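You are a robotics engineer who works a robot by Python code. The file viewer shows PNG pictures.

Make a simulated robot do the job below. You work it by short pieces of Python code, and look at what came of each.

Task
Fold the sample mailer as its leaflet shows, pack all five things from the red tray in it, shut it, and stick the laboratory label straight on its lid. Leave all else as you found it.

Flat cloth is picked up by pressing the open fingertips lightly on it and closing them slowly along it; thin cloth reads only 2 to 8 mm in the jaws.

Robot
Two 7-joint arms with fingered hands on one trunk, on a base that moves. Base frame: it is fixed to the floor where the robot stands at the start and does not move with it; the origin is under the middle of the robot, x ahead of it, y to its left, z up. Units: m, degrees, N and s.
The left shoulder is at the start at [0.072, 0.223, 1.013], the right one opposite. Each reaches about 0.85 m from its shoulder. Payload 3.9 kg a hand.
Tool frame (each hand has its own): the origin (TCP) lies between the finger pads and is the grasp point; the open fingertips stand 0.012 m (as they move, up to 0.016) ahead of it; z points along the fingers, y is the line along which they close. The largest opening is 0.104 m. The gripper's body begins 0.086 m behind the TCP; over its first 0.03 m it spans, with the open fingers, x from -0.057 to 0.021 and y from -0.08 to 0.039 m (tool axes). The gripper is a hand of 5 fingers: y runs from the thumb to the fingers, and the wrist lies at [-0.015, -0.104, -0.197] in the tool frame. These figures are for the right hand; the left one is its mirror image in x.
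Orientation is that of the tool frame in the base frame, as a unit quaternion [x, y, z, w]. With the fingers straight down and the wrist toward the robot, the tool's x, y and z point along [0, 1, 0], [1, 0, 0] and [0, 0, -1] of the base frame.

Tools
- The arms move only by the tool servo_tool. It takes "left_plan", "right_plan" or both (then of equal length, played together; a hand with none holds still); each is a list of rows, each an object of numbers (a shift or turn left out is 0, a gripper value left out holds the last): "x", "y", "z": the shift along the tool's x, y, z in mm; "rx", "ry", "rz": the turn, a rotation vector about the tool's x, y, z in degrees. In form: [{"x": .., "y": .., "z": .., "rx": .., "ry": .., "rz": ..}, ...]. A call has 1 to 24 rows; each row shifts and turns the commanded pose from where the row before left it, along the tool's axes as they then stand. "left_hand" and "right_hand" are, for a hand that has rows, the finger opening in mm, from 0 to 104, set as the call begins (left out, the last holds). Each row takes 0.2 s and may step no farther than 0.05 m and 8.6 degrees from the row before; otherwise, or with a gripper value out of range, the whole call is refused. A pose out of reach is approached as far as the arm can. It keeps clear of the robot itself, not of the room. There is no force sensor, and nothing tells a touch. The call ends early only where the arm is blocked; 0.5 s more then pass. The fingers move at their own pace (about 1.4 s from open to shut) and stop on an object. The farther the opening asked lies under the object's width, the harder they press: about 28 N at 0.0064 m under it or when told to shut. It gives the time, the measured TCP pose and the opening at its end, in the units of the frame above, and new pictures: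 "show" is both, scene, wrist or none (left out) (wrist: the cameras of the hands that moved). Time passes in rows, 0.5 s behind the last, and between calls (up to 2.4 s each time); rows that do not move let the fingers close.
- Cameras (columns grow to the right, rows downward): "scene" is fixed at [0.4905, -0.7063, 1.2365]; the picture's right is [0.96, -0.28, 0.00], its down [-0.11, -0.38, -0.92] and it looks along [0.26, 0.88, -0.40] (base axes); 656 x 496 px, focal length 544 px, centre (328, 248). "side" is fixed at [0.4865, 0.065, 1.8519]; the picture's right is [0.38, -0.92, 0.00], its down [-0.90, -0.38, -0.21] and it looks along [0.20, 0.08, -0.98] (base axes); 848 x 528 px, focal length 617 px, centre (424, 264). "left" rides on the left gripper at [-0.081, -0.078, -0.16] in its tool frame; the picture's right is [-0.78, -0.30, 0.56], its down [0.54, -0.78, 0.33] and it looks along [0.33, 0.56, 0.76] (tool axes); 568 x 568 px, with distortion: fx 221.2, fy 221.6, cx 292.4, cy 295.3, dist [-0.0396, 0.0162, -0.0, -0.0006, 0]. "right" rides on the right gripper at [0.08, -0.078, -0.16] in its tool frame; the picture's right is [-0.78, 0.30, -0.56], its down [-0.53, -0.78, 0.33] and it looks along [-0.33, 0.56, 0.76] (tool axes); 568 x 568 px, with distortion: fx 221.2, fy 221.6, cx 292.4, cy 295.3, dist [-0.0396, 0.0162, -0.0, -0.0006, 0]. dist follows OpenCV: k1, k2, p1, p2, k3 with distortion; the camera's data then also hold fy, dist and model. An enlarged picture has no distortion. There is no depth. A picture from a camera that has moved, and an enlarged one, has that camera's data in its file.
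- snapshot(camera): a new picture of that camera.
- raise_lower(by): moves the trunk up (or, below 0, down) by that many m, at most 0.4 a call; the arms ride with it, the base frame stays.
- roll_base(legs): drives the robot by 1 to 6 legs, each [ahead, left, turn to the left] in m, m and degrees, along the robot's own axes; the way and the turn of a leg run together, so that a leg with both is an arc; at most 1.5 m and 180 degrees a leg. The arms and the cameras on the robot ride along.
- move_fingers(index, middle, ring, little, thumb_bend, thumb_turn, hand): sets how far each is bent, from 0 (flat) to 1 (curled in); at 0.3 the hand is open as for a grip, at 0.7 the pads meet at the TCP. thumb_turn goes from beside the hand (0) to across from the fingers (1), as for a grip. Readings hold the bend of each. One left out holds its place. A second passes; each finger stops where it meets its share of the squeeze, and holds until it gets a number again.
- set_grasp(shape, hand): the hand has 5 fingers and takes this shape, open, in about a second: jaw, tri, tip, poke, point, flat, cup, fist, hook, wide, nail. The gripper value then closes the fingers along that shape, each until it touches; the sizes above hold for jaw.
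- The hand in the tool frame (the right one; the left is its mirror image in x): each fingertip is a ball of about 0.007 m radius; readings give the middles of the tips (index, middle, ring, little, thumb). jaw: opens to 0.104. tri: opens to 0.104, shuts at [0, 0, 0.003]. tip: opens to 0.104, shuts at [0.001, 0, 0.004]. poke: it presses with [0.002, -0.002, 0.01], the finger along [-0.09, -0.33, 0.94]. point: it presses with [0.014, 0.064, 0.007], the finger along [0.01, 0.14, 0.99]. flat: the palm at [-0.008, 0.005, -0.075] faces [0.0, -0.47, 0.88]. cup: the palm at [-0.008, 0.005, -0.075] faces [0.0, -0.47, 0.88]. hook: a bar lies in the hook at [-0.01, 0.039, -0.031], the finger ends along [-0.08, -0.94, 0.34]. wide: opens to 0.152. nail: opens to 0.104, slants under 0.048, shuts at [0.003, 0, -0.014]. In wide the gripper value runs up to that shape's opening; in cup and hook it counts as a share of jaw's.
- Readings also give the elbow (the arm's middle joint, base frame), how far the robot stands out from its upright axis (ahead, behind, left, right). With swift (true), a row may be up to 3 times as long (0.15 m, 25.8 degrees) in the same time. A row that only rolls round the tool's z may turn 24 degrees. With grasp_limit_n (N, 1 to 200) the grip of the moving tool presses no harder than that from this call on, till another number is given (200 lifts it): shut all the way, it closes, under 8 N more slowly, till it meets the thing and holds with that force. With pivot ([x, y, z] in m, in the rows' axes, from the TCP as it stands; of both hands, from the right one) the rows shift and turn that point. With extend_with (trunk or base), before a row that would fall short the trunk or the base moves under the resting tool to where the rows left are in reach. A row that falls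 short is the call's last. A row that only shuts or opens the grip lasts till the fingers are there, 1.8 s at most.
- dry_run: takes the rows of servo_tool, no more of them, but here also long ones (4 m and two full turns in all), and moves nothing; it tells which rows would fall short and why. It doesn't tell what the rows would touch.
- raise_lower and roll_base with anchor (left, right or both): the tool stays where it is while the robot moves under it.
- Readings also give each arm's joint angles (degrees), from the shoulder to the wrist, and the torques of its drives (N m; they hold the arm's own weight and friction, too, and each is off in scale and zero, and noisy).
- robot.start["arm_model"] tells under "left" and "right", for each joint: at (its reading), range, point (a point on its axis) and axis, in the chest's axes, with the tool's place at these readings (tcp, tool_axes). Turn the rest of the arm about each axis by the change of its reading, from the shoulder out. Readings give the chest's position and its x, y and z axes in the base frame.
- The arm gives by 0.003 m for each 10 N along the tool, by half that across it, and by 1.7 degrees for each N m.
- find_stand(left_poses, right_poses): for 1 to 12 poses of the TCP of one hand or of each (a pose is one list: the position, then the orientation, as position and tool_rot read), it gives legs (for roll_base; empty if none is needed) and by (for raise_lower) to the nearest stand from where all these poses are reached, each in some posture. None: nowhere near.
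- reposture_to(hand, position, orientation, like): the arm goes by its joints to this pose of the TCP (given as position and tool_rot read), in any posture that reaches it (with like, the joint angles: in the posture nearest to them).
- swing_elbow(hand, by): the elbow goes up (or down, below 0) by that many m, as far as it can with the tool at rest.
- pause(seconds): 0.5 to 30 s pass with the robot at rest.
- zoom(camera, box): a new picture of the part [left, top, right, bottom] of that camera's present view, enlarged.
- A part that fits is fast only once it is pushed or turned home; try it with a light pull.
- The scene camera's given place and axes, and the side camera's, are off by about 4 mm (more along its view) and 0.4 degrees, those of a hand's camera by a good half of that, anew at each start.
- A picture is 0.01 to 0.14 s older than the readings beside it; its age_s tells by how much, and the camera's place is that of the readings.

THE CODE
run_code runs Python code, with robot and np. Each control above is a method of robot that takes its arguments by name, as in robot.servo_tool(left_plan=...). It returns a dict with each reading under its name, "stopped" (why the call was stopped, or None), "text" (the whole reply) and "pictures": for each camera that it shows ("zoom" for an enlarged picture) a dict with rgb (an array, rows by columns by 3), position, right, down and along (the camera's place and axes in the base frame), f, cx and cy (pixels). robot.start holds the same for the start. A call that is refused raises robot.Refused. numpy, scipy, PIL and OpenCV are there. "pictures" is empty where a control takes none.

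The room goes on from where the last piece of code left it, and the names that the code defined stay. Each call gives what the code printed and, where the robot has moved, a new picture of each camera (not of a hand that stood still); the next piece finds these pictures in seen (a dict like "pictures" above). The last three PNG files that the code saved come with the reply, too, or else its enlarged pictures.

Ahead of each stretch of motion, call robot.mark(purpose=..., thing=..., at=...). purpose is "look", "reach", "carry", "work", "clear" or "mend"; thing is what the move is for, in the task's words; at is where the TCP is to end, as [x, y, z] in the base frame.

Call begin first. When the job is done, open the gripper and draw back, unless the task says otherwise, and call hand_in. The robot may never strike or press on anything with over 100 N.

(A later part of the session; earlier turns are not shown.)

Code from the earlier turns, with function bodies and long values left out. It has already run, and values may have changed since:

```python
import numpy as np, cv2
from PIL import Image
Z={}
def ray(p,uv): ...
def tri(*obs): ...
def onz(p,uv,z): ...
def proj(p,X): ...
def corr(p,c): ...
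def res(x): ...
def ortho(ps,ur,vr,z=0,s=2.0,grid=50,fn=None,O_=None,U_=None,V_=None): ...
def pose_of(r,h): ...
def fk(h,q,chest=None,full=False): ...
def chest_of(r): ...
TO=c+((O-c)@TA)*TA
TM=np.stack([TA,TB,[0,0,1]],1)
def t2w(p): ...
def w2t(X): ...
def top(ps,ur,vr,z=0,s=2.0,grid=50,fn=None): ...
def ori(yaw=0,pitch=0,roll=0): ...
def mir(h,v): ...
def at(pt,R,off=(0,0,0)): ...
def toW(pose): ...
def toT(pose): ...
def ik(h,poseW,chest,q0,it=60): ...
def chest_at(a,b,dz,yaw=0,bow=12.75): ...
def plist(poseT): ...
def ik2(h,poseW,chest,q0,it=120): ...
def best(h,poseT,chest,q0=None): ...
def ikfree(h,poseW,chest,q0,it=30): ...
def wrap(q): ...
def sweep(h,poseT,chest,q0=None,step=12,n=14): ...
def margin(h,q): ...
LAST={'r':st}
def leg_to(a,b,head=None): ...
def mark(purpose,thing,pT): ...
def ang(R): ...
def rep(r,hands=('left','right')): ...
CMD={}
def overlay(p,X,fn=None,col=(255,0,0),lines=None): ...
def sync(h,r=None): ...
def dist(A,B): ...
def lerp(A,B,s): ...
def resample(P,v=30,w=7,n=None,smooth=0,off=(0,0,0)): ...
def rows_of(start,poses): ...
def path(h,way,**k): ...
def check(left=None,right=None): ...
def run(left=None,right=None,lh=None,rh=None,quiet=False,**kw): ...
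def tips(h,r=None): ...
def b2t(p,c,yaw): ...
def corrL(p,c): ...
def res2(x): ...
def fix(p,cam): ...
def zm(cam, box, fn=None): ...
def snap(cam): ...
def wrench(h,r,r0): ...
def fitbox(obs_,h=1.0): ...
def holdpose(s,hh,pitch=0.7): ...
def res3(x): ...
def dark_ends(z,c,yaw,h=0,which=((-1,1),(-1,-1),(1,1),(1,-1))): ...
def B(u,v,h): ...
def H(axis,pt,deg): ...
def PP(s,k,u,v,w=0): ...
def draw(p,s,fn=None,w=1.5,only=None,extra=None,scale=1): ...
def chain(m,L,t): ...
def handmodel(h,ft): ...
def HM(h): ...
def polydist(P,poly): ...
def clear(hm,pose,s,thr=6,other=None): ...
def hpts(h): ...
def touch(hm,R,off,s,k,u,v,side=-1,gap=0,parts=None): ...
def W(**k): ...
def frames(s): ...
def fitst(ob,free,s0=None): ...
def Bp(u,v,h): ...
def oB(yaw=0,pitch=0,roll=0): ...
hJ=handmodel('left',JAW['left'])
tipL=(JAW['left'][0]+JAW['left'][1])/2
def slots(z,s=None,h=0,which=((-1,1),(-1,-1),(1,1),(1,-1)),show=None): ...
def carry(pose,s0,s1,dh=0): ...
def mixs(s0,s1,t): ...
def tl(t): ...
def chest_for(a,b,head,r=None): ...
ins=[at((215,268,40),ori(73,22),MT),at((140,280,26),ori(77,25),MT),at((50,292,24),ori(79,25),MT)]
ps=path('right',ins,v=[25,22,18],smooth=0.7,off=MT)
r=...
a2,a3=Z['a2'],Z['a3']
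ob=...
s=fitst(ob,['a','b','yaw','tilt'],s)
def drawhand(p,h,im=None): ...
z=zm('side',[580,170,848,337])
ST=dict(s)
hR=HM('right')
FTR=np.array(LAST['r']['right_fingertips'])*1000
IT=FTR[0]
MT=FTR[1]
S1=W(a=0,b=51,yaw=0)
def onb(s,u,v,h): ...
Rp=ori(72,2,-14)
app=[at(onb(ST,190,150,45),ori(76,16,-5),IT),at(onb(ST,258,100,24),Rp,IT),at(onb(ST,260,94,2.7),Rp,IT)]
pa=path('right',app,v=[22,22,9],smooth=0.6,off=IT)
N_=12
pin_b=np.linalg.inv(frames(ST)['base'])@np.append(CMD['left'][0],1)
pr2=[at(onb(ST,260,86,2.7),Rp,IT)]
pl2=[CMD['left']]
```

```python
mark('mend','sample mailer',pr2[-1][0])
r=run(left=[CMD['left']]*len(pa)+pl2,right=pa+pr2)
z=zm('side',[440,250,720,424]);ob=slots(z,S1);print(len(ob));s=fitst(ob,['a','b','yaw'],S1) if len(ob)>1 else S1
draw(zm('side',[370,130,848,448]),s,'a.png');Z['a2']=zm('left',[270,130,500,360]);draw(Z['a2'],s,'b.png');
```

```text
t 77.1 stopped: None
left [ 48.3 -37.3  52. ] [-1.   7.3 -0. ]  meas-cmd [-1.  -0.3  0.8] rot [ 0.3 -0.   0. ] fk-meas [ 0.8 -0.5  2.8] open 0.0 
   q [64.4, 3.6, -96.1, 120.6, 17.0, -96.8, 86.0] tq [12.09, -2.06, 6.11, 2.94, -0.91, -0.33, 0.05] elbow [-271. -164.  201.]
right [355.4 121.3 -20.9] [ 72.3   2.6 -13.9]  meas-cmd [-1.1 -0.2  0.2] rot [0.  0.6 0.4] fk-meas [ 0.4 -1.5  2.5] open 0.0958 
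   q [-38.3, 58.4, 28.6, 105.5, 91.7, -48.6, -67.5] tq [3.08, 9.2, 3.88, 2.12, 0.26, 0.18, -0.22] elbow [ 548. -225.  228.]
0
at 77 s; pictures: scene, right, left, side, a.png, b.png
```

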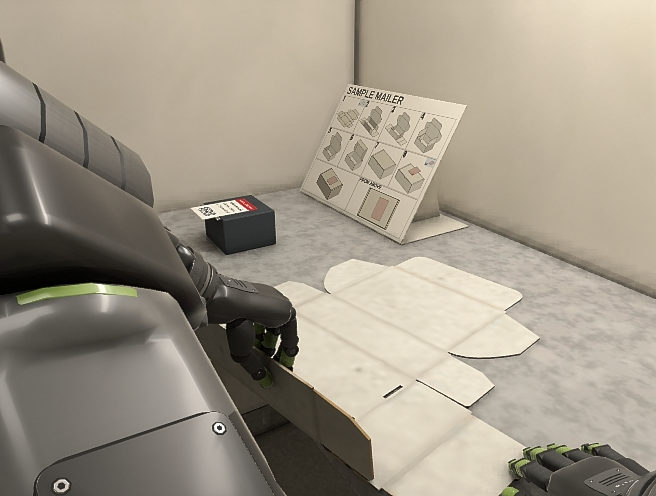

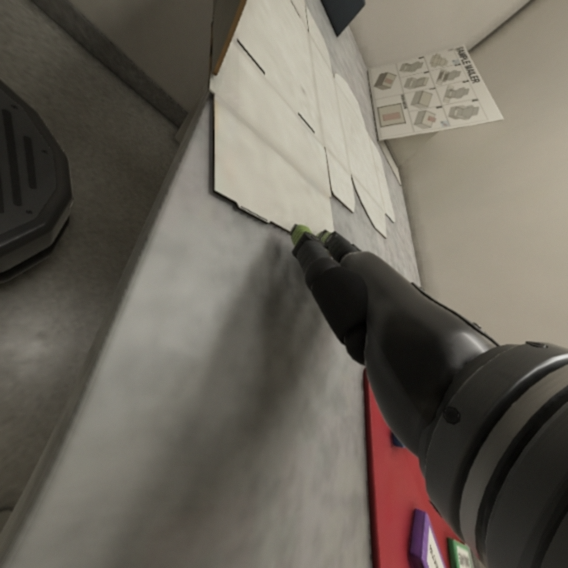

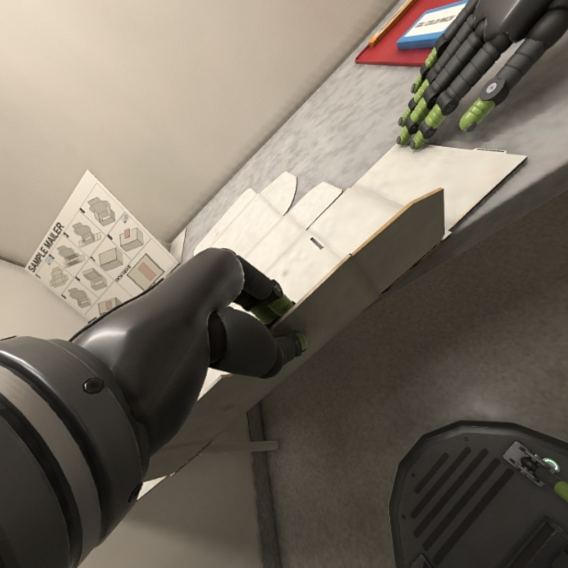

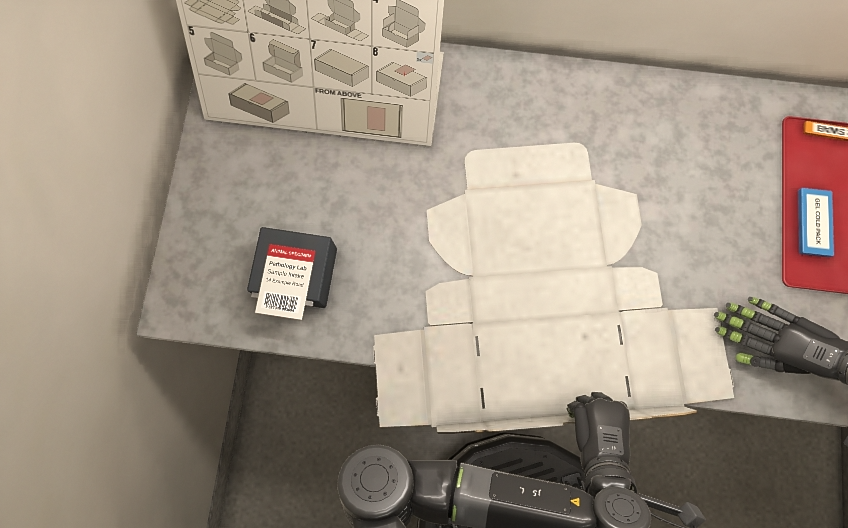

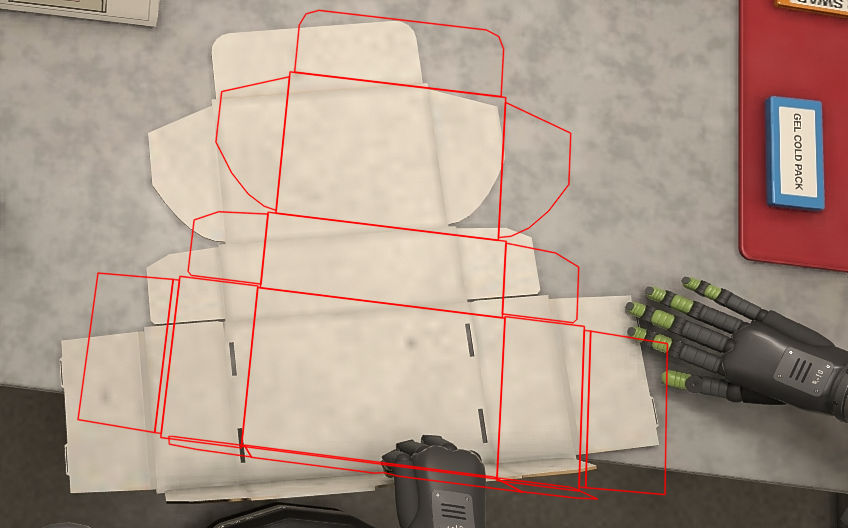

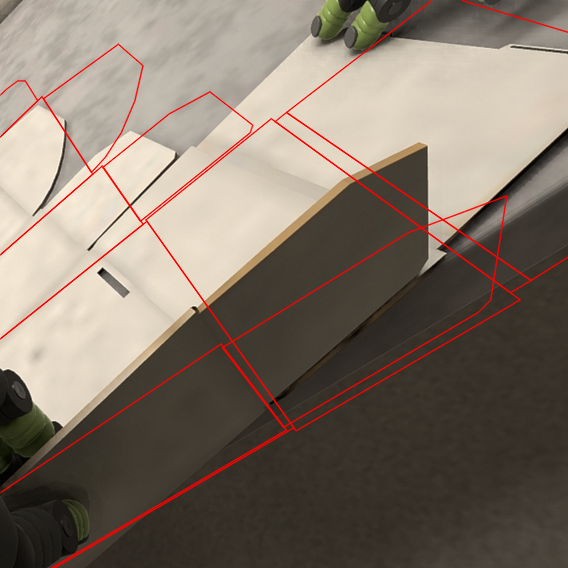

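```python
print(LAST['r']['right_fingertips'],np.round(tips('right'),1))
z=zm('side',[440,250,720,424]);s=W(a=-17,b=40,yaw=12);ob=slots(z,s);print(len(ob));s=fitst(ob,['a','b','yaw'],s)
X=np.array([t2w(t) for t in tips('right')])
z=zm('left',[385,95,455,165]);Z['f1']=z;overlay(z,X,'a.png')
z=zm('scene',[490,425,585,496]);Z['f2']=z;overlay(z,X,'b.png')
z=zm('side',[690,285,800,375]);Z['f3']=z;overlay(z,X,'c.png');
```

```text
[[0.0115, 0.0959, -0.0253], [-0.0116, 0.1062, -0.0199], [-0.0324, 0.098, -0.0239], [-0.055, 0.0753, -0.0362], [0.0398, 0.0562, -0.0465]] [[259.7 132.8   5.1]
 [256.9 158.5   5.8]
 [270.7 174.3  14.3]
 [298.7 185.6  30.7]
 [288.6  89.8  17.1]]
4
{'a': -17.1, 'b': 38.0, 'yaw': 11.7} res mm [0.8 0.6 0.6 0.9]
at 77 s; pictures: a.png, b.png, c.png
```

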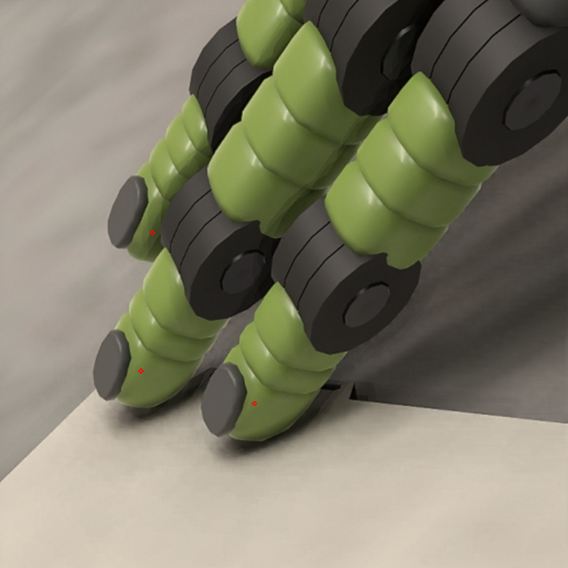

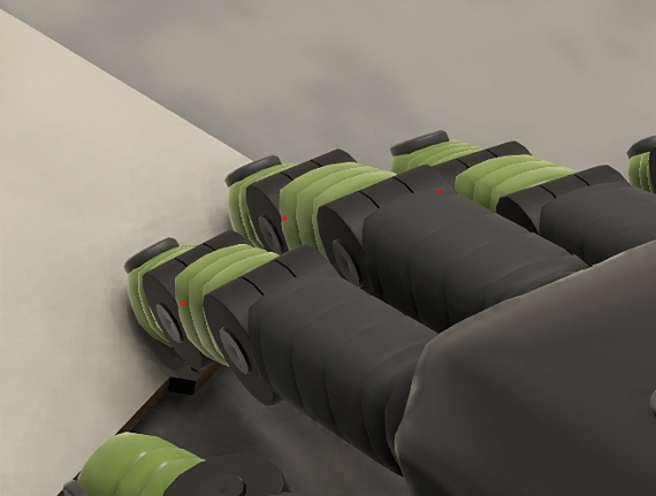

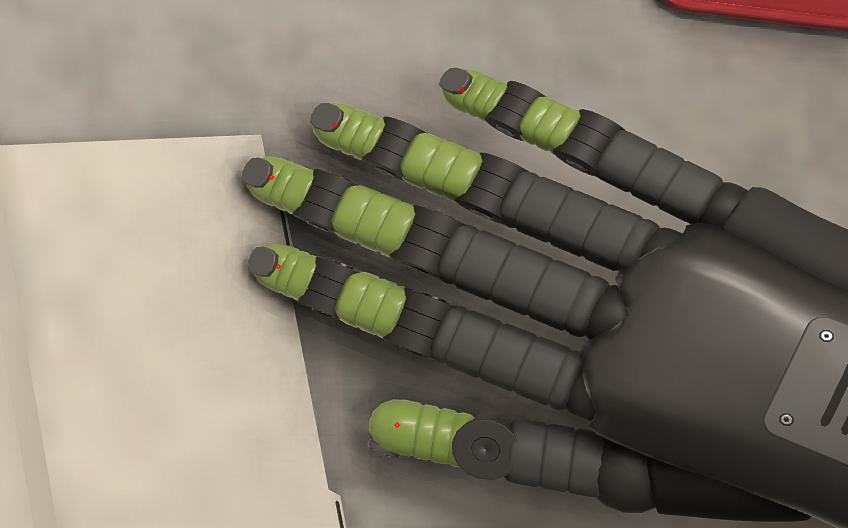

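```python
ST=dict(s);ST['F']=80
p,R=CMD['right'];t0=p+R@MT
pre=at((225,262,82),ori(76,17),MT)
ps=path('right',[at(t0+[3,6,28],ori(73,6,-8),MT),pre],v=[16,30],smooth=0.7,off=MT);check(right=ps)
mark('reach','back wall of the mailer',pre[0])
r=run(right=ps)
r=robot.move_fingers(thumb_turn=0.6,thumb_bend=1.0,hand='right');rep(r,['right']);print(r['right_fingertips'],r['right_bend'])
g0=CMD['left'];S0_=dict(ST)
def tl(t): 
    p,R=carry(g0,S0_,{**S0_,'tilt':t});return p+[0,min(2.5,t*.5),-min(3.3,t*.6)],ori(1,7+t*0.8)
way=[tl(t) for t in(4,8,12,16,20)]
ps=path('left',way,v=4,w=3);print(len(ps),np.round(way[-1][0]));check(left=ps)
mark('work','sample mailer',way[-1][0])
r=run(left=ps)
Z['a2']=zm('scene',[260,150,640,437]);Z['a3']=zm('side',[400,110,800,430])
draw(Z['a2'],W(tilt=20,B=-2,L=-1),'b.png');draw(Z['a3'],W(tilt=20,B=-2,L=-1),'a.png');
```

```text
right every row is in reach
right 
t 78.9 stopped: None
right [312.9 229.7  31.6] [76.3 17.   0.2]  meas-cmd [-2.   0.3 -1. ] rot [-0.2  0.1  0.3] fk-meas [ 1.6 -0.8  0.7] open 0.0 
   q [12.9, 61.9, -3.9, 71.4, 113.8, -70.7, -78.0] tq [10.0, 14.34, 4.75, 2.65, 1.24, 0.26, -0.15] elbow [496. -94. 213.]
t 80.0 stopped: None
right [313.3 229.8  31.7] [76.3 17.1  0.1]  meas-cmd [-1.6  0.4 -0.9] rot [-0.   0.2  0.3] fk-meas [ 1.7 -0.7  0.1] open 0.0509 
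   q [12.6, 61.9, -3.7, 71.5, 113.8, -70.4, -78.0] tq [10.61, 14.67, 4.24, 2.53, 1.09, 0.15, -0.04] elbow [498. -95. 214.]
[[0.0115, 0.0959, -0.0253], [-0.0115, 0.1057, -0.0192], [-0.0334, 0.0992, -0.0265], [-0.055, 0.0753, -0.0362], [0.0373, 0.0404, -0.0494]] [0.0, 0.0, 0.0, 0.01, 0.97, 0.06]
7 [ 49. -51.  32.]
left every row is in reach
left 
t 81.9 stopped: None
left [ 48.6 -49.6  36.2] [ 0.6 23.3 -0.1]  meas-cmd [-0.7  1.2  4.2] rot [ 0.3 -0.1 -0.4] fk-meas [ 0.2 -2.6  0.8] open 0.0 
   q [61.2, 3.0, -110.4, 123.2, -7.6, -101.5, 95.8] tq [10.22, -2.11, 4.51, 2.62, -0.51, 0.0, 0.09] elbow [-265. -178.  182.]
at 82 s; pictures: scene, right, left, side, b.png, a.png
```

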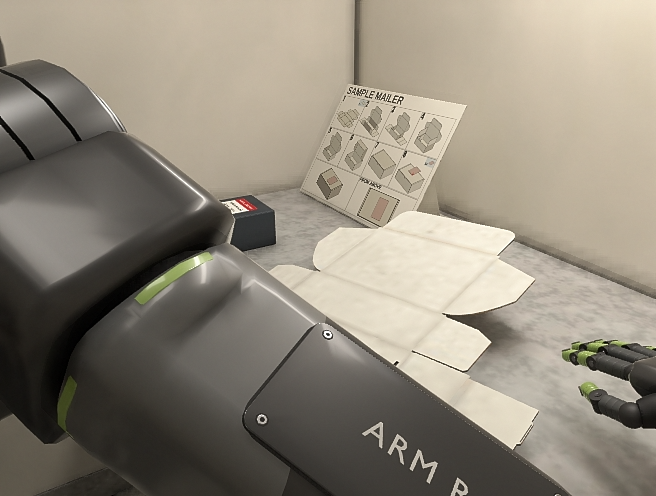

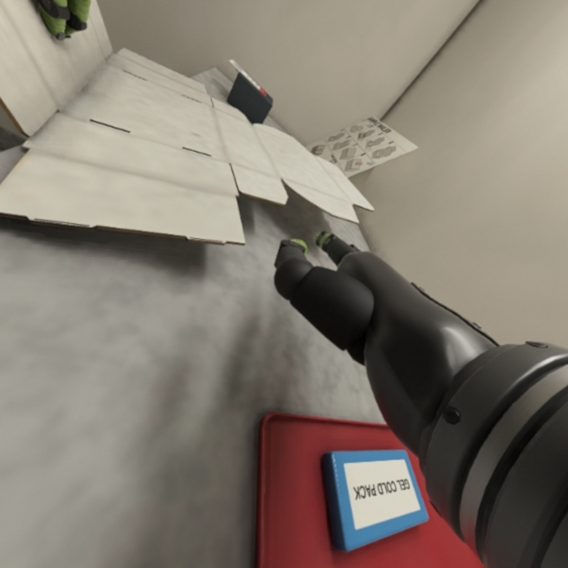

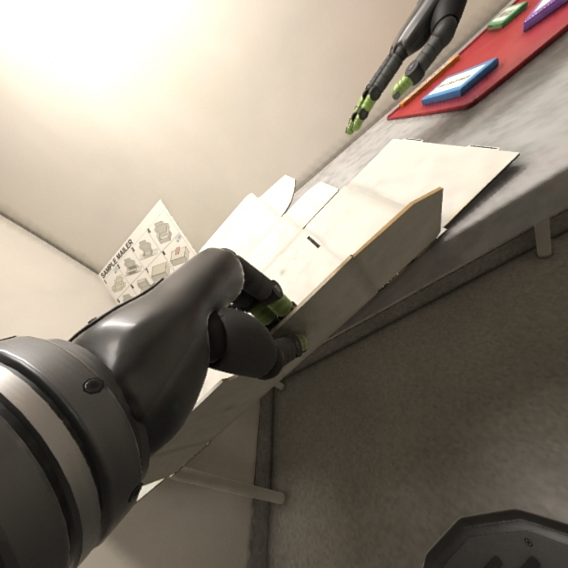

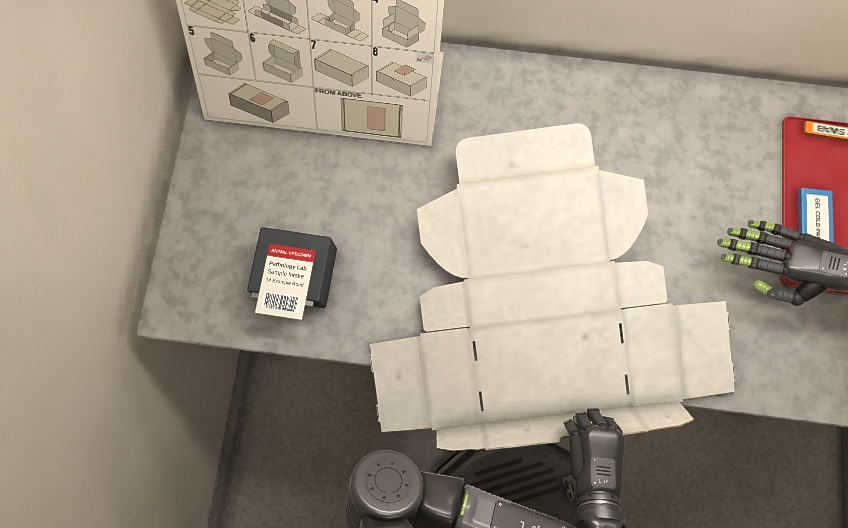

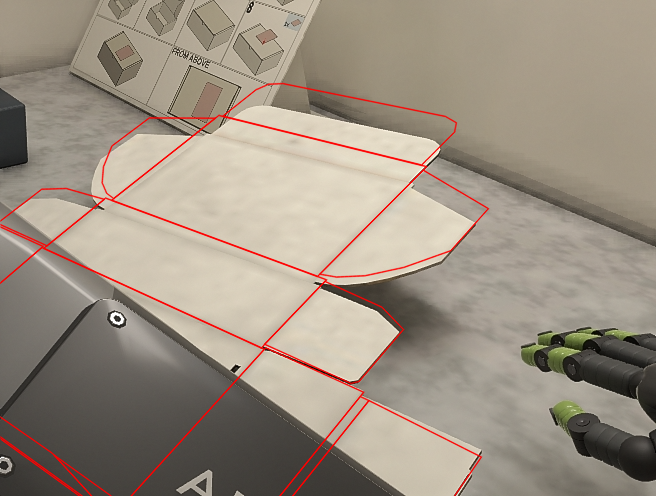

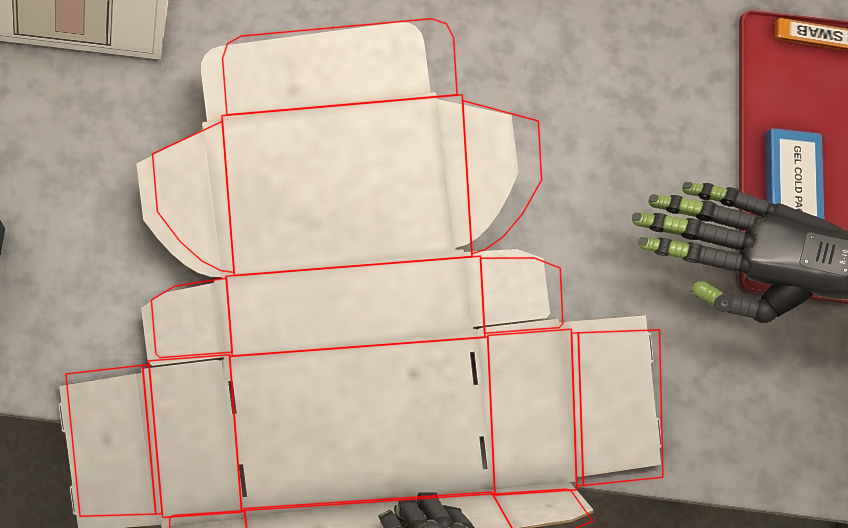

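```python
a2,a3=Z['a2'],Z['a3']
ob=[(a3,(473,352),'base',(121.5,59.7)),(a3,(484,469),'base',(121.5,-59.7)),(a3,(231,381),'base',(-121.5,59.7)),(a3,(244,496),'base',(-121.5,-59.7)),(a2,(236,366),'base',(121.5,59.7)),
(a2,(475,223),'LR',(188.2,289)),(a3,(512,114),'LR',(188.2,289)),(a2,(400,330),'BR',(201.6,144)),(a3,(545,259),'BR',(201.6,144)),(a2,(136,134),'LL',(-188.2,289)),(a3,(137,163),'LL',(-188.2,289)),
(a2,(414,185),'L',(117,320.6)),(a3,(436,93),'L',(117,320.6)),(a2,(481,448),'IR',(294.3,75.4)),(a3,(646,316),'IR',(294.3,75.4)),(a3,(592,513),'FR',(201.6,-144))]
s=fitst(ob,['a','b','yaw','tilt','B','L','F'],W(tilt=18))
print(np.round([PP(s,'L',108,v) for v in(165,200,240,300)],1),np.round(PP(s,'LR',188,240)),np.round(PP(s,'BR',200,140)),np.round(PP(s,'IR',294,75)))
print(LAST['r']['right_fingertips'],LAST['r']['right_bend'])
z=zm('side',[690,200,848,320]);Image.fromarray(drawhand(z,'right')).save('a.png')
z=zm('scene',[540,320,656,440]);Image.fromarray(drawhand(z,'right')).save('b.png')
```

```text
{'a': -21.1, 'b': 37.0, 'yaw': 14.1, 'tilt': 16.4, 'B': -1.1, 'L': -3.7, 'F': 75.6} res mm [0.6 1.  0.6 1.1 1.7 0.5 2.  1.3 0.9 1.8 0.9 1.  0.9 0.6 0.3 0.2]
[[ 43.6 214.3  59.8]
 [ 35.1 247.6  66.5]
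 [ 25.4 285.6  74.2]
 [ 10.9 342.7  85.7]] [103. 304.  80.] [139. 212.  60.] [246. 173.  50.]
[[0.0115, 0.0959, -0.0253], [-0.0115, 0.1057, -0.0192], [-0.0334, 0.0992, -0.0265], [-0.055, 0.0753, -0.0362], [0.0386, 0.0413, -0.0472]] [0.0, 0.0, 0.0, 0.01, 0.98, 0.06]
at 82 s; pictures: a.png, b.png
```

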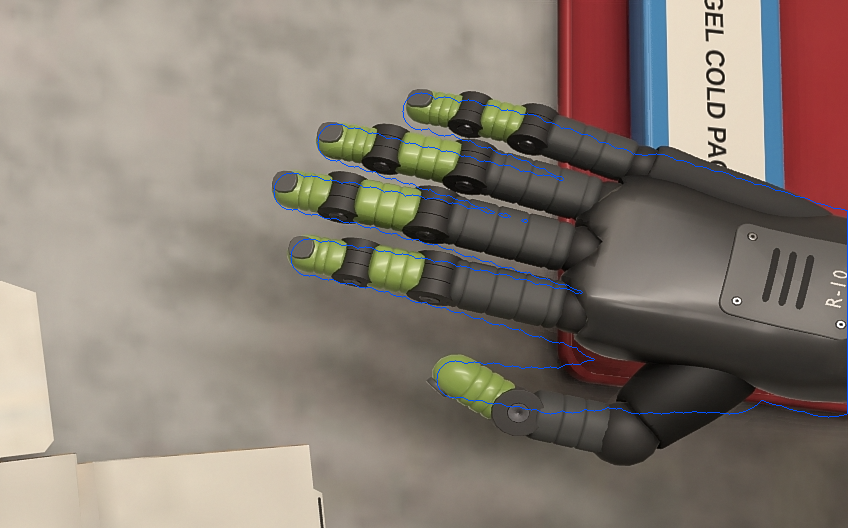

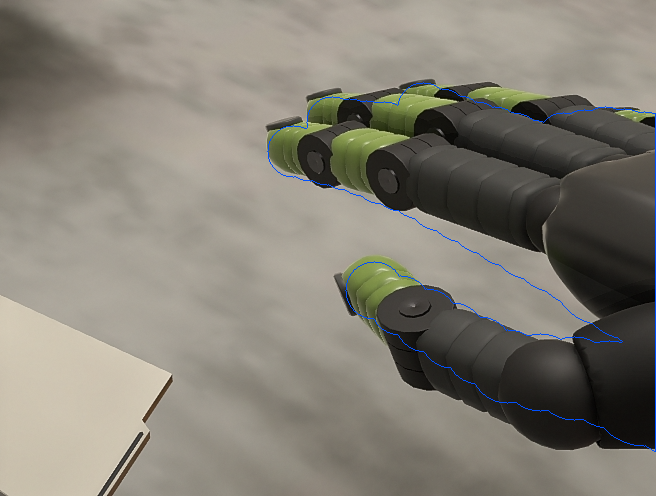

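```python
ST=dict(s)
CMD['right']=(CMD['right'][0]+[-1.5,0.3,-0.5],CMD['right'][1])
def hm_thumb(hm,pts_):
    S,N=hm;keep=[not n.startswith('th') for n in N];S2=list(S[keep]);N2=list(N[keep])
    for n,(a,ra),(b,rb) in zip(('thB','thP','thT'),pts_[:-1],pts_[1:]):
        for t in np.linspace(0,1,7): S2.append(list(np.array(a)*(1-t)+np.array(b)*t)+[ra*(1-t)+rb*t]);N2.append(n)
    return np.array(S2),np.array(N2)
p,R=toT(pose_of(LAST['r'],'right'))
zs=zm('side',[690,200,848,320]);zc=zm('scene',[540,320,656,440])
for n,a,b in[('MCP',(629,436),(560,393)),('IP',(518,411),(415,308))]:
    X,e=tri((zs,a),(zc,b));print(n,np.round((w2t(X)-p)@R,1),np.round(e,4))
```

```text
MCP [ 42.5  -7.  -78.1] [0.0002 0.0002]
IP [ 46.1  26.8 -63.1] [0.0003 0.0003]
at 82 s; pictures: 189_zoom.png, 190_zoom.png
```

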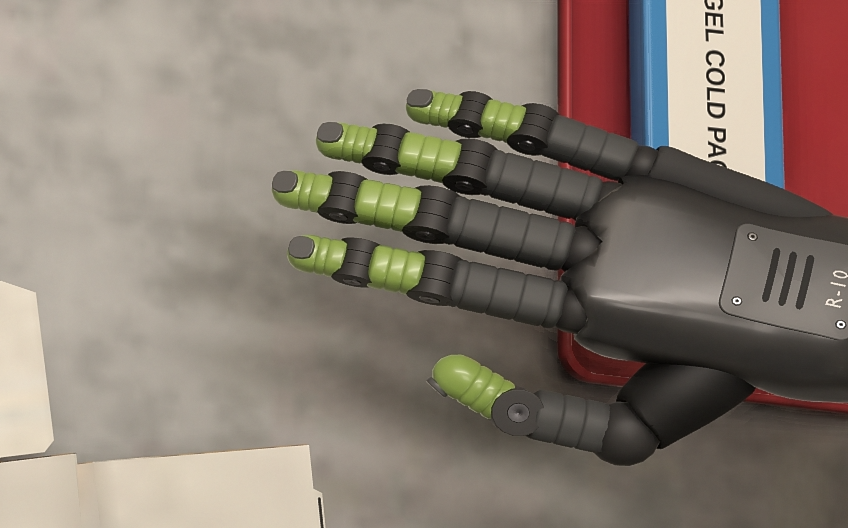

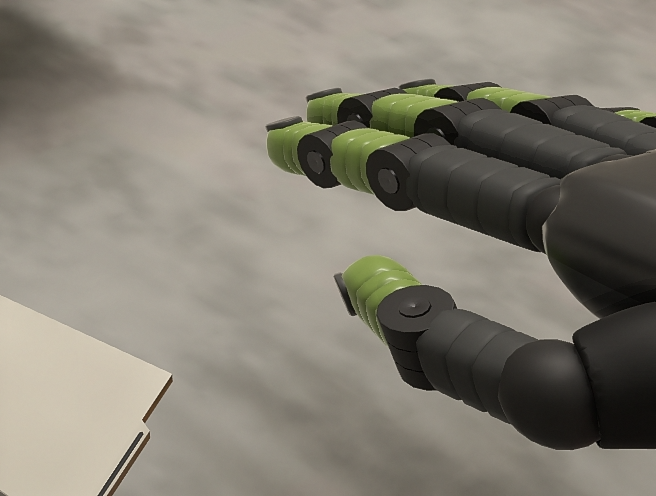

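```python
FTR=np.array(LAST['r']['right_fingertips'])*1000;IT=FTR[0];MT=FTR[1]
hR=hm_thumb(HM('right'),[((15,-35,-98),16),((42.5,-7,-78),12),((47,23,-58),10.5),(FTR[4],8)])
ch=chest_of(LAST['r']);q=np.array(LAST['r']['right_joint angles'])
e=PP(ST,'LR',128,262);print(e)
ins=[at((170,280,52),ori(80,21),MT),at((110,293,42),ori(83,23),MT),at((e[0],e[1],42),ori(85,23),MT)]
ps=path('right',ins,v=[25,20,16],smooth=0.7,off=MT);check(right=ps)
for p in ps: print(np.round(p[0]+p[1]@MT),clear(hR,p,ST,thr=25))
print(best('right',ins[-1],ch,q))
for dz in range(0,30,4): print(dz,clear(hR,(ins[-1][0]+[0,0,dz],ins[-1][1]),ST,thr=10))
```

```text
[ 39.4851072  311.21223258  79.81321747]
right every row is in reach
right 
[204. 270.  71.] []
[184. 276.  60.] ['IR:thP 24']
[165. 281.  52.] ['IR:thP 23']
[147. 285.  48.] []
[129. 289.  45.] []
[112. 293.  43.] []
[ 97. 296.  42.] ['LR:midM 21']
[ 83. 300.  42.] ['BR:thT 21', 'LR:idxM 17']
[ 68. 304.  42.] ['BR:thP 17', 'LR:midP 13']
[ 54. 308.  42.] ['BR:thP 17', 'LR:idxP 9']
[ 39. 311.  42.] ['L:idxT 24', 'BR:thP 18', 'LR:idxP 8']
(43, array([ 45.,  38., -27.,  45., 106., -70., -87.]), array([356.,  -2., 177.]))
0 ['LR:idxP 8']
4 ['LR:idxP 4']
8 ['LR:idxP -0']
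12 ['LR:idxP -4']
16 ['LR:idxP -8']
20 ['L:idxT 9', 'LR:midP -10']
24 ['L:idxT 7', 'LR:midP -9']
28 ['L:midT 6', 'LR:midM -8']
at 82 s; pictures: scene, side
```

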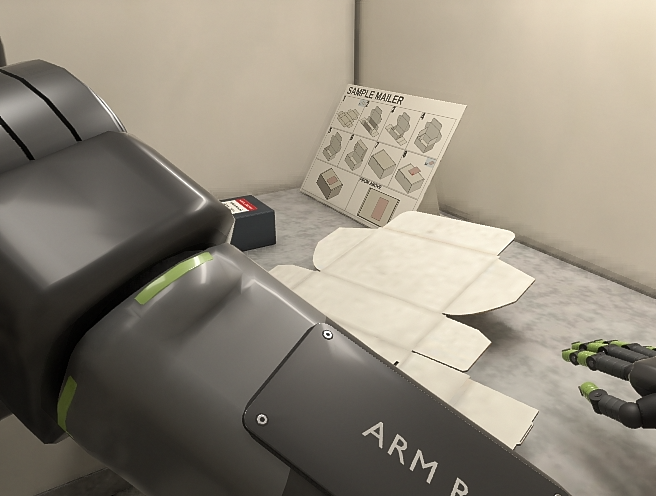

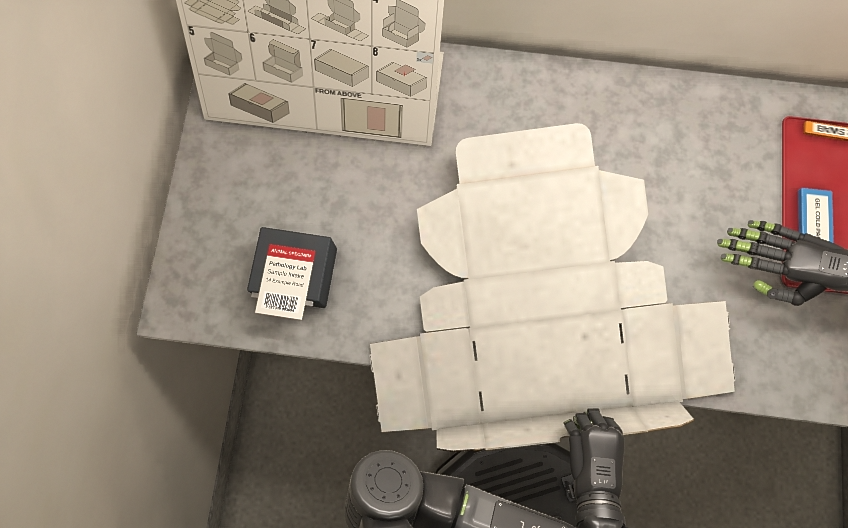

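```python
ins=[at((170,282,42),ori(80,21),MT),at((115,294,30),ori(83,23),MT),at((60,308,30),ori(85,23),MT)]
ps=path('right',ins,v=[25,20,16],smooth=0.7,off=MT)
print([c for p in ps for c in clear(hR,p,ST,thr=15)])
mark('reach','back wall of the mailer',ins[-1][0])
r=run(right=ps);rep(r,['left']);print(r['chest position'])
Z['a2']=zm('scene',[260,150,640,437]);Z['a3']=zm('side',[400,110,800,430])
draw(Z['a2'],ST,'b.png');draw(Z['a3'],ST,'a.png');
```

```text
[]
t 84.5 stopped: None
right [148.9 287.1 -29.7] [85.4 23.   0.3]  meas-cmd [ 0.4 -1.6 -0.7] rot [-0.3 -0.   0.4] fk-meas [-0.9 -0.9  1.8] open 0.0505 
   q [42.1, 36.9, -19.2, 44.1, 101.5, -74.4, -89.7] tq [16.04, 8.08, 2.34, 4.61, 1.2, 0.06, -0.08] elbow [353. -11. 165.]
t 84.5 stopped: None
left [ 48.2 -49.7  35.8] [ 0.6 23.4 -0.2]  meas-cmd [-1.1  1.1  3.8] rot [ 0.4 -0.2 -0.4] fk-meas [ 0.2 -2.4  0.8] open 0.0 
   q [61.2, 3.0, -110.5, 123.2, -7.8, -101.4, 95.9] tq [10.0, -2.53, 4.94, 1.87, -0.54, -0.14, 0.01] elbow [-263. -178.  183.]
[0.2418, -0.3048, 1.1659]
at 84 s; pictures: scene, right, side, b.png, a.png
```

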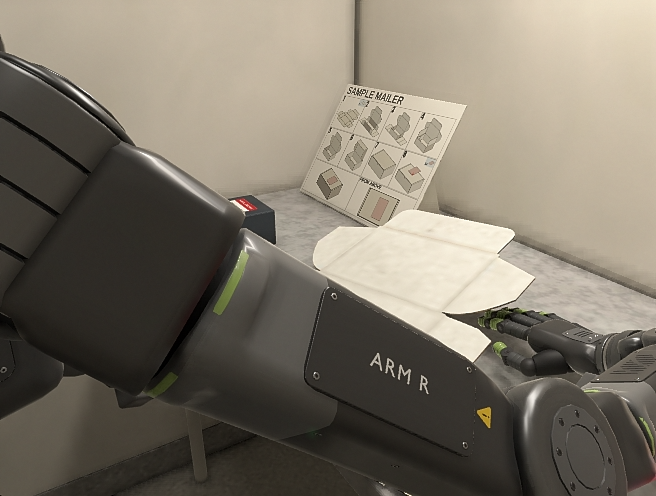

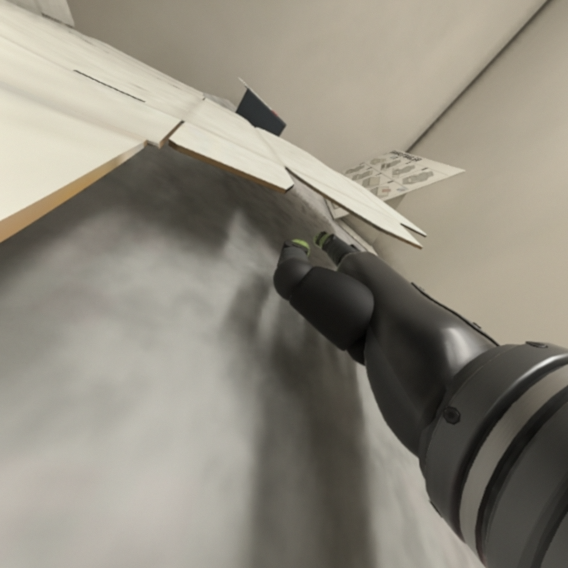

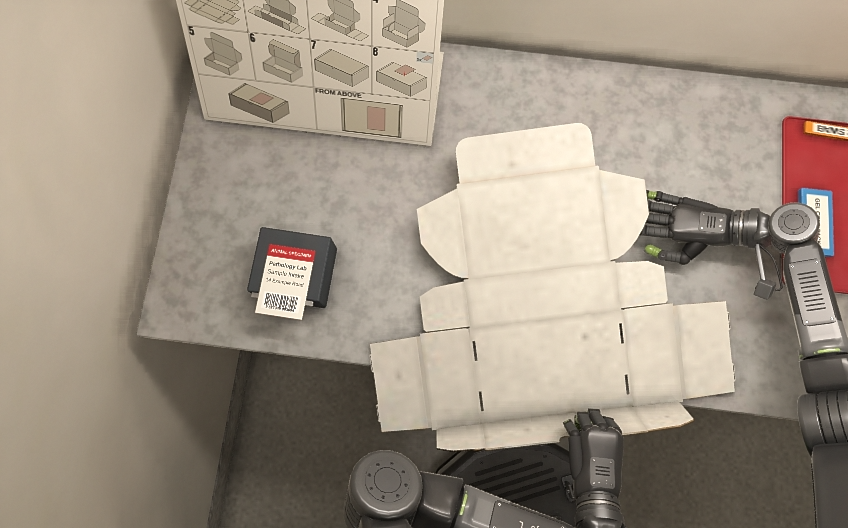

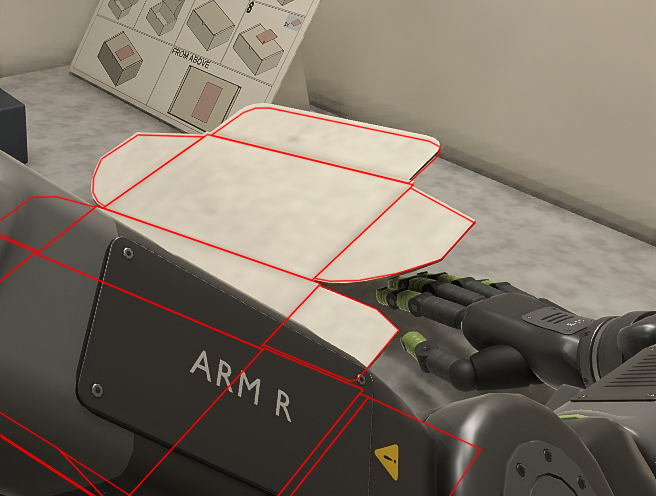

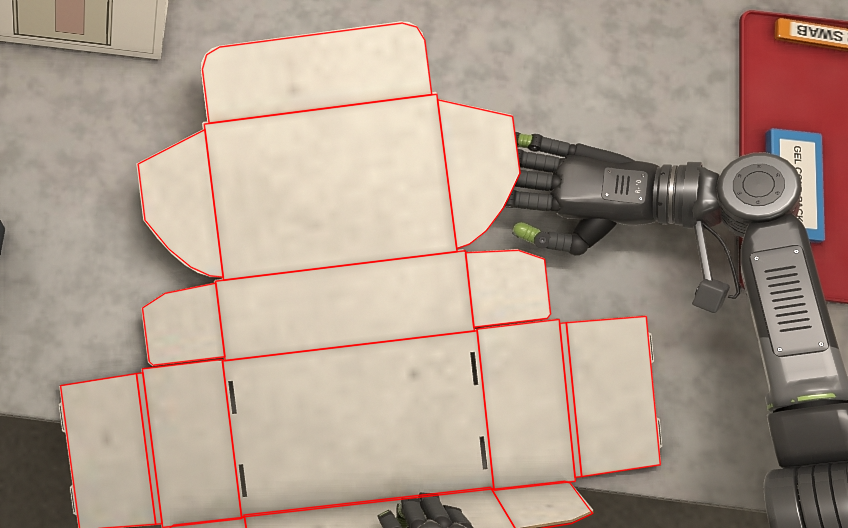

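```python
mark('reach','back wall of the mailer',at((28,312,44),ori(85,24),MT)[0])
p1=path('right',[at((32,312,32),ori(85,24),MT),at((28,312,44),ori(85,24),MT)],v=[12,8],off=MT)
n=6
p2=resample([p1[-1],at((24,335,45),ori(83,24),MT)],n=n,off=MT)
l2=resample([CMD['left'],(np.array([44,-43,39.5]),ori(1,21)),(np.array([27,-19,49.5]),ori(3,17))],n=n,v=[9,9])
check(left=l2,right=p1+p2)
r=run(left=[CMD['left']]*len(p1)+l2,right=p1+p2)
s=W(tilt=12,b=ST['b']+28,a=ST['a']-15,yaw=10,F=80)
Z['a2']=zm('scene',[260,150,640,437]);Z['a3']=zm('side',[400,110,800,430])
draw(Z['a2'],s,'b.png');draw(Z['a3'],s,'a.png');
```

```text
left every row is in reach
left 
right every row is in reach
right 
t 87.8 stopped: None
left [ 25.4 -17.6  52.1] [ 2.8 17.6  0.1]  meas-cmd [-1.6  1.4  2.6] rot [ 0.6  0.2 -0.2] fk-meas [ 0.9 -1.5 -0.6] open 0.0 
   q [64.4, 6.1, -101.9, 121.7, 3.8, -97.4, 91.6] tq [11.81, -3.09, 5.83, 3.42, -1.03, -0.2, 0.05] elbow [-285. -176.  202.]
right [110.9 312.6 -15.6] [83.4 23.8 -0.1]  meas-cmd [ 0.2 -0.2 -0.1] rot [ 0.1 -0.2  0.4] fk-meas [ 0.1 -2.3  0.9] open 0.0504 
   q [47.5, 32.7, -20.2, 39.5, 98.9, -72.0, -88.3] tq [17.52, 6.32, 1.82, 4.97, 1.42, 0.05, -0.08] elbow [327.   5. 178.]
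at 88 s; pictures: scene, right, left, side, b.png, a.png
```

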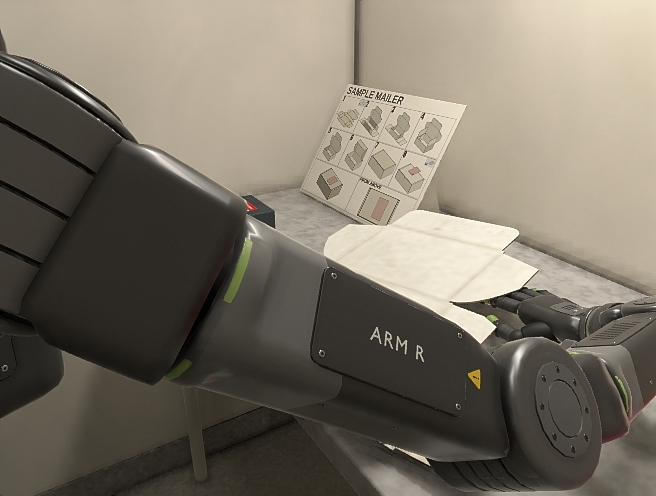

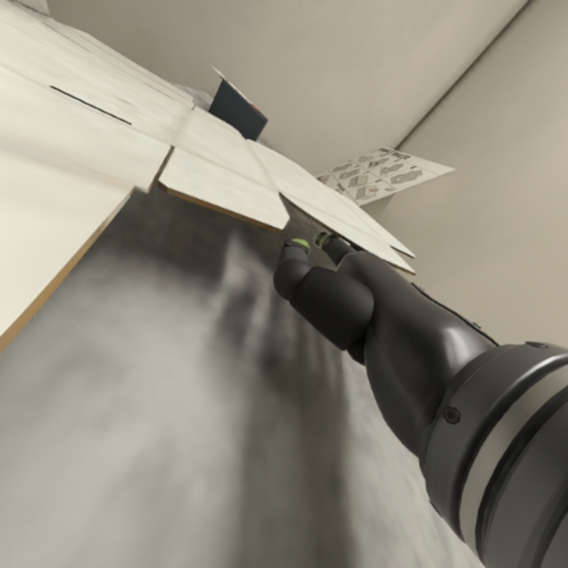

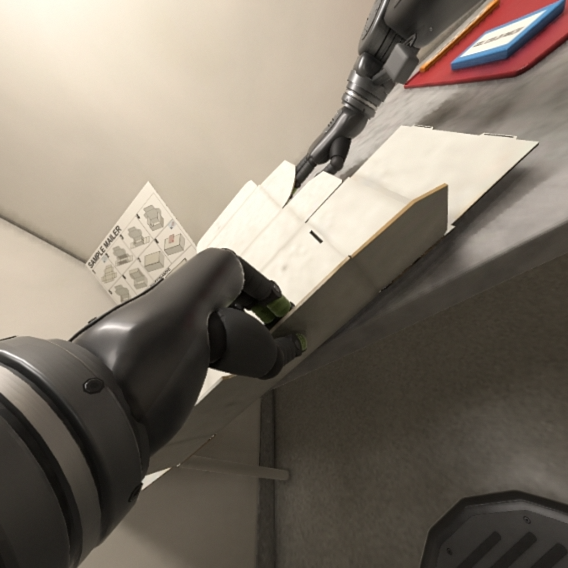

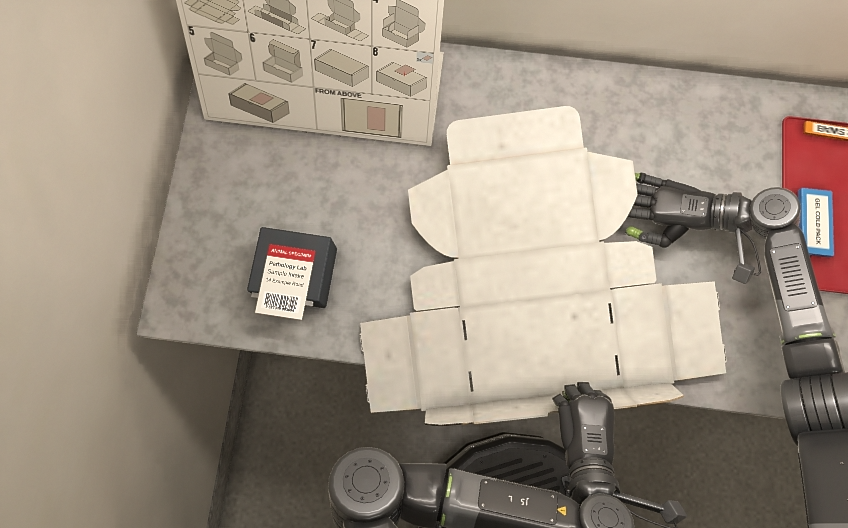

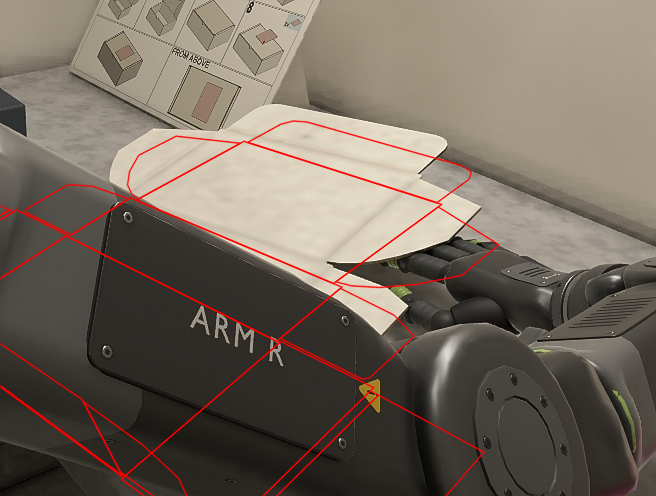

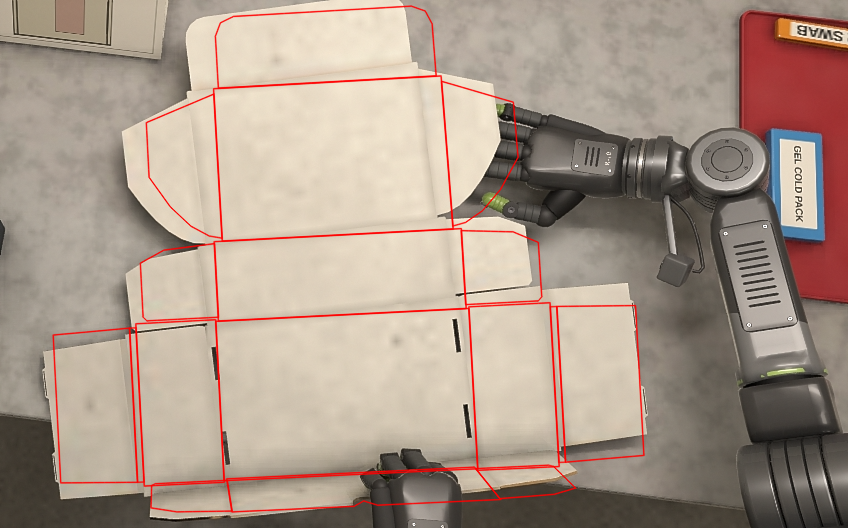

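```python
a2,a3=Z['a2'],Z['a3']
ob=[(a3,(455,319),'base',(121.5,59.7)),(a3,(468,437),'base',(121.5,-59.7)),(a3,(214,347),'base',(-121.5,59.7)),(a3,(228,464),'base',(-121.5,-59.7)),
(a2,(480,204),'LR',(188.2,289)),(a3,(493,83),'LR',(188.2,289)),(a2,(407,309),'BR',(201.6,144)),(a3,(525,226),'BR',(201.6,144)),(a2,(153,129),'LL',(-188.2,289)),(a3,(122,131),'LL',(-188.2,289)),
(a2,(420,177),'L',(117,320.6)),(a3,(416,62),'L',(117,320.6)),(a3,(628,283),'IR',(294.3,75.4)),(a3,(575,470),'FR',(201.6,-144)),(a3,(150,517),'FL',(-201.6,-144))]
s=fitst(ob,['a','b','yaw','dh','bp','br','B','L','F','LR'],W(tilt=0,bp=12,dh=15,a=-45,b=68))
print(np.round([PP(s,'base',u,v) for u in(-128,128) for v in(-81,81)],1))
print(clear(hR,toT(pose_of(LAST['r'],'right')),s,thr=15))
ST=dict(s)
FL0=W(tilt=0,dh=0,bp=0,br=0,b=s['b']+2)
for pt in [(55,-20)]:
    print(PP(s,'base',*pt),PP(FL0,'base',*pt))
print(np.linalg.inv(frames(s)['base'])@np.append(toT(pose_of(LAST['r'],'left'))[0],1))
```

```text
{'a': -42.5, 'b': 64.9, 'yaw': 14.2, 'dh': 19.2, 'bp': 13.4, 'br': -3.9, 'B': -6.4, 'L': 3.2, 'F': 82.1, 'LR': 6.7} res mm [0.2 0.7 0.3 0.7 0.8 1.  0.9 1.5 0.5 0.7 0.6 1.9 0.4 0.4 0.8]
[[-147.4  -41.    -9.5]
 [-186.2  111.8   27.9]
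 [ 101.2   18.     7.5]
 [  62.4  170.8   44.9]]
['BR:thP 6', 'LR:idxP 5']
[15.69630611 58.70078453 16.73059344] [15.7404233  61.05083591 -1.5       ]
[ 49.22056141 -86.10229663  52.56781859   1.        ]
at 88 s; pictures: none, as the robot has not moved
```

```python
hold=at(onb(FL0,58,-19,7.3),ori(14.2,0),tipL);holdc=(hold[0]+[0,0,-9],hold[1])
p,R=CMD['left'];print(np.round(p),np.round(hold[0]))
wl=[(p+[0,1,0],ori(5,14)),(p+[1,4,-3],ori(9,9)),(hold[0]+[0,-3,22],ori(13,3)),(hold[0]+[0,0,6],hold[1]),holdc]
l2=[CMD['left']]+resample([CMD['left']]+wl[:2],n=4)+resample(wl[1:],v=[7,6,4])
pR_=CMD['right'];r2=[pR_]*6+resample([pR_,(pR_[0]+[-3,-8,14],pR_[1])],n=len(l2)-6)
print(len(l2));check(left=l2,right=r2)
for p in l2[4:]: print(np.round(p[0]),clear(hJ,p,{**FL0,'B':20},thr=8))
mark('reach','sample mailer',holdc[0])
r=run(left=l2,right=r2,lh=104);print(np.round(tips('left'),1))
s={**FL0,'B':22,'L':8,'LR':12}
Z['a2']=zm('scene',[260,150,640,437]);Z['a3']=zm('side',[400,110,800,430])
draw(Z['a2'],s,'b.png');draw(Z['a3'],s,'a.png');
```

```text
[ 27. -19.  50.] [36.  7. 11.]
16
left every row is in reach
left 
right every row is in reach
right 
[ 28. -15.  46.] []
[ 30. -10.  43.] []
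[32. -5. 39.] []
[34. -0. 36.] []
[36.  4. 32.] []
[36.  5. 27.] []
[36.  6. 21.] []
[36.  7. 16.] ['base:midT 6', 'F:thB 7']
[36.  7. 13.] ['base:midT 2', 'F:thB 6', 'table:midT 5']
[36.  7.  9.] ['base:midT -2', 'F:thB 4', 'table:midT 1']
[36.  7.  5.] ['base:midT -5', 'F:thB 3', 'table:midT -2']
[36.  7.  2.] ['base:idxT -8', 'F:palm 1', 'table:midT -6']
t 93.4 stopped: None
left [35.8  7.9  9.5] [14.1  2.1 -0.2]  meas-cmd [0.2 0.8 7.9] rot [ 2.1  0.3 -0.1] fk-meas [1.3 0.2 1.7] open 0.1025 
   q [59.9, 0.1, -92.5, 105.1, 18.3, -97.3, 89.9] tq [8.73, -1.67, 3.02, 0.54, 0.71, -0.07, 0.05] elbow [-248. -171.  184.]
right [106.9 304.   -2.4] [83.3 23.7 -0.2]  meas-cmd [-0.8 -0.7 -0.9] rot [ 0.2 -0.3  0.3] fk-meas [ 2.7 -0.6  2.4] open 0.0501 
   q [45.3, 35.2, -21.9, 47.0, 100.4, -70.2, -83.2] tq [19.01, 5.93, 2.55, 5.36, 1.95, -0.14, -0.05] elbow [342.   5. 171.]
[[ 27.   64.7   8.8]
 [  9.6  62.8   8.6]
 [ -6.2  58.8  11.8]
 [-18.5  48.3  28.5]
 [ 50.4 -50.1   5.8]]
at 93 s; pictures: scene, right, left, side, b.png, a.png
```

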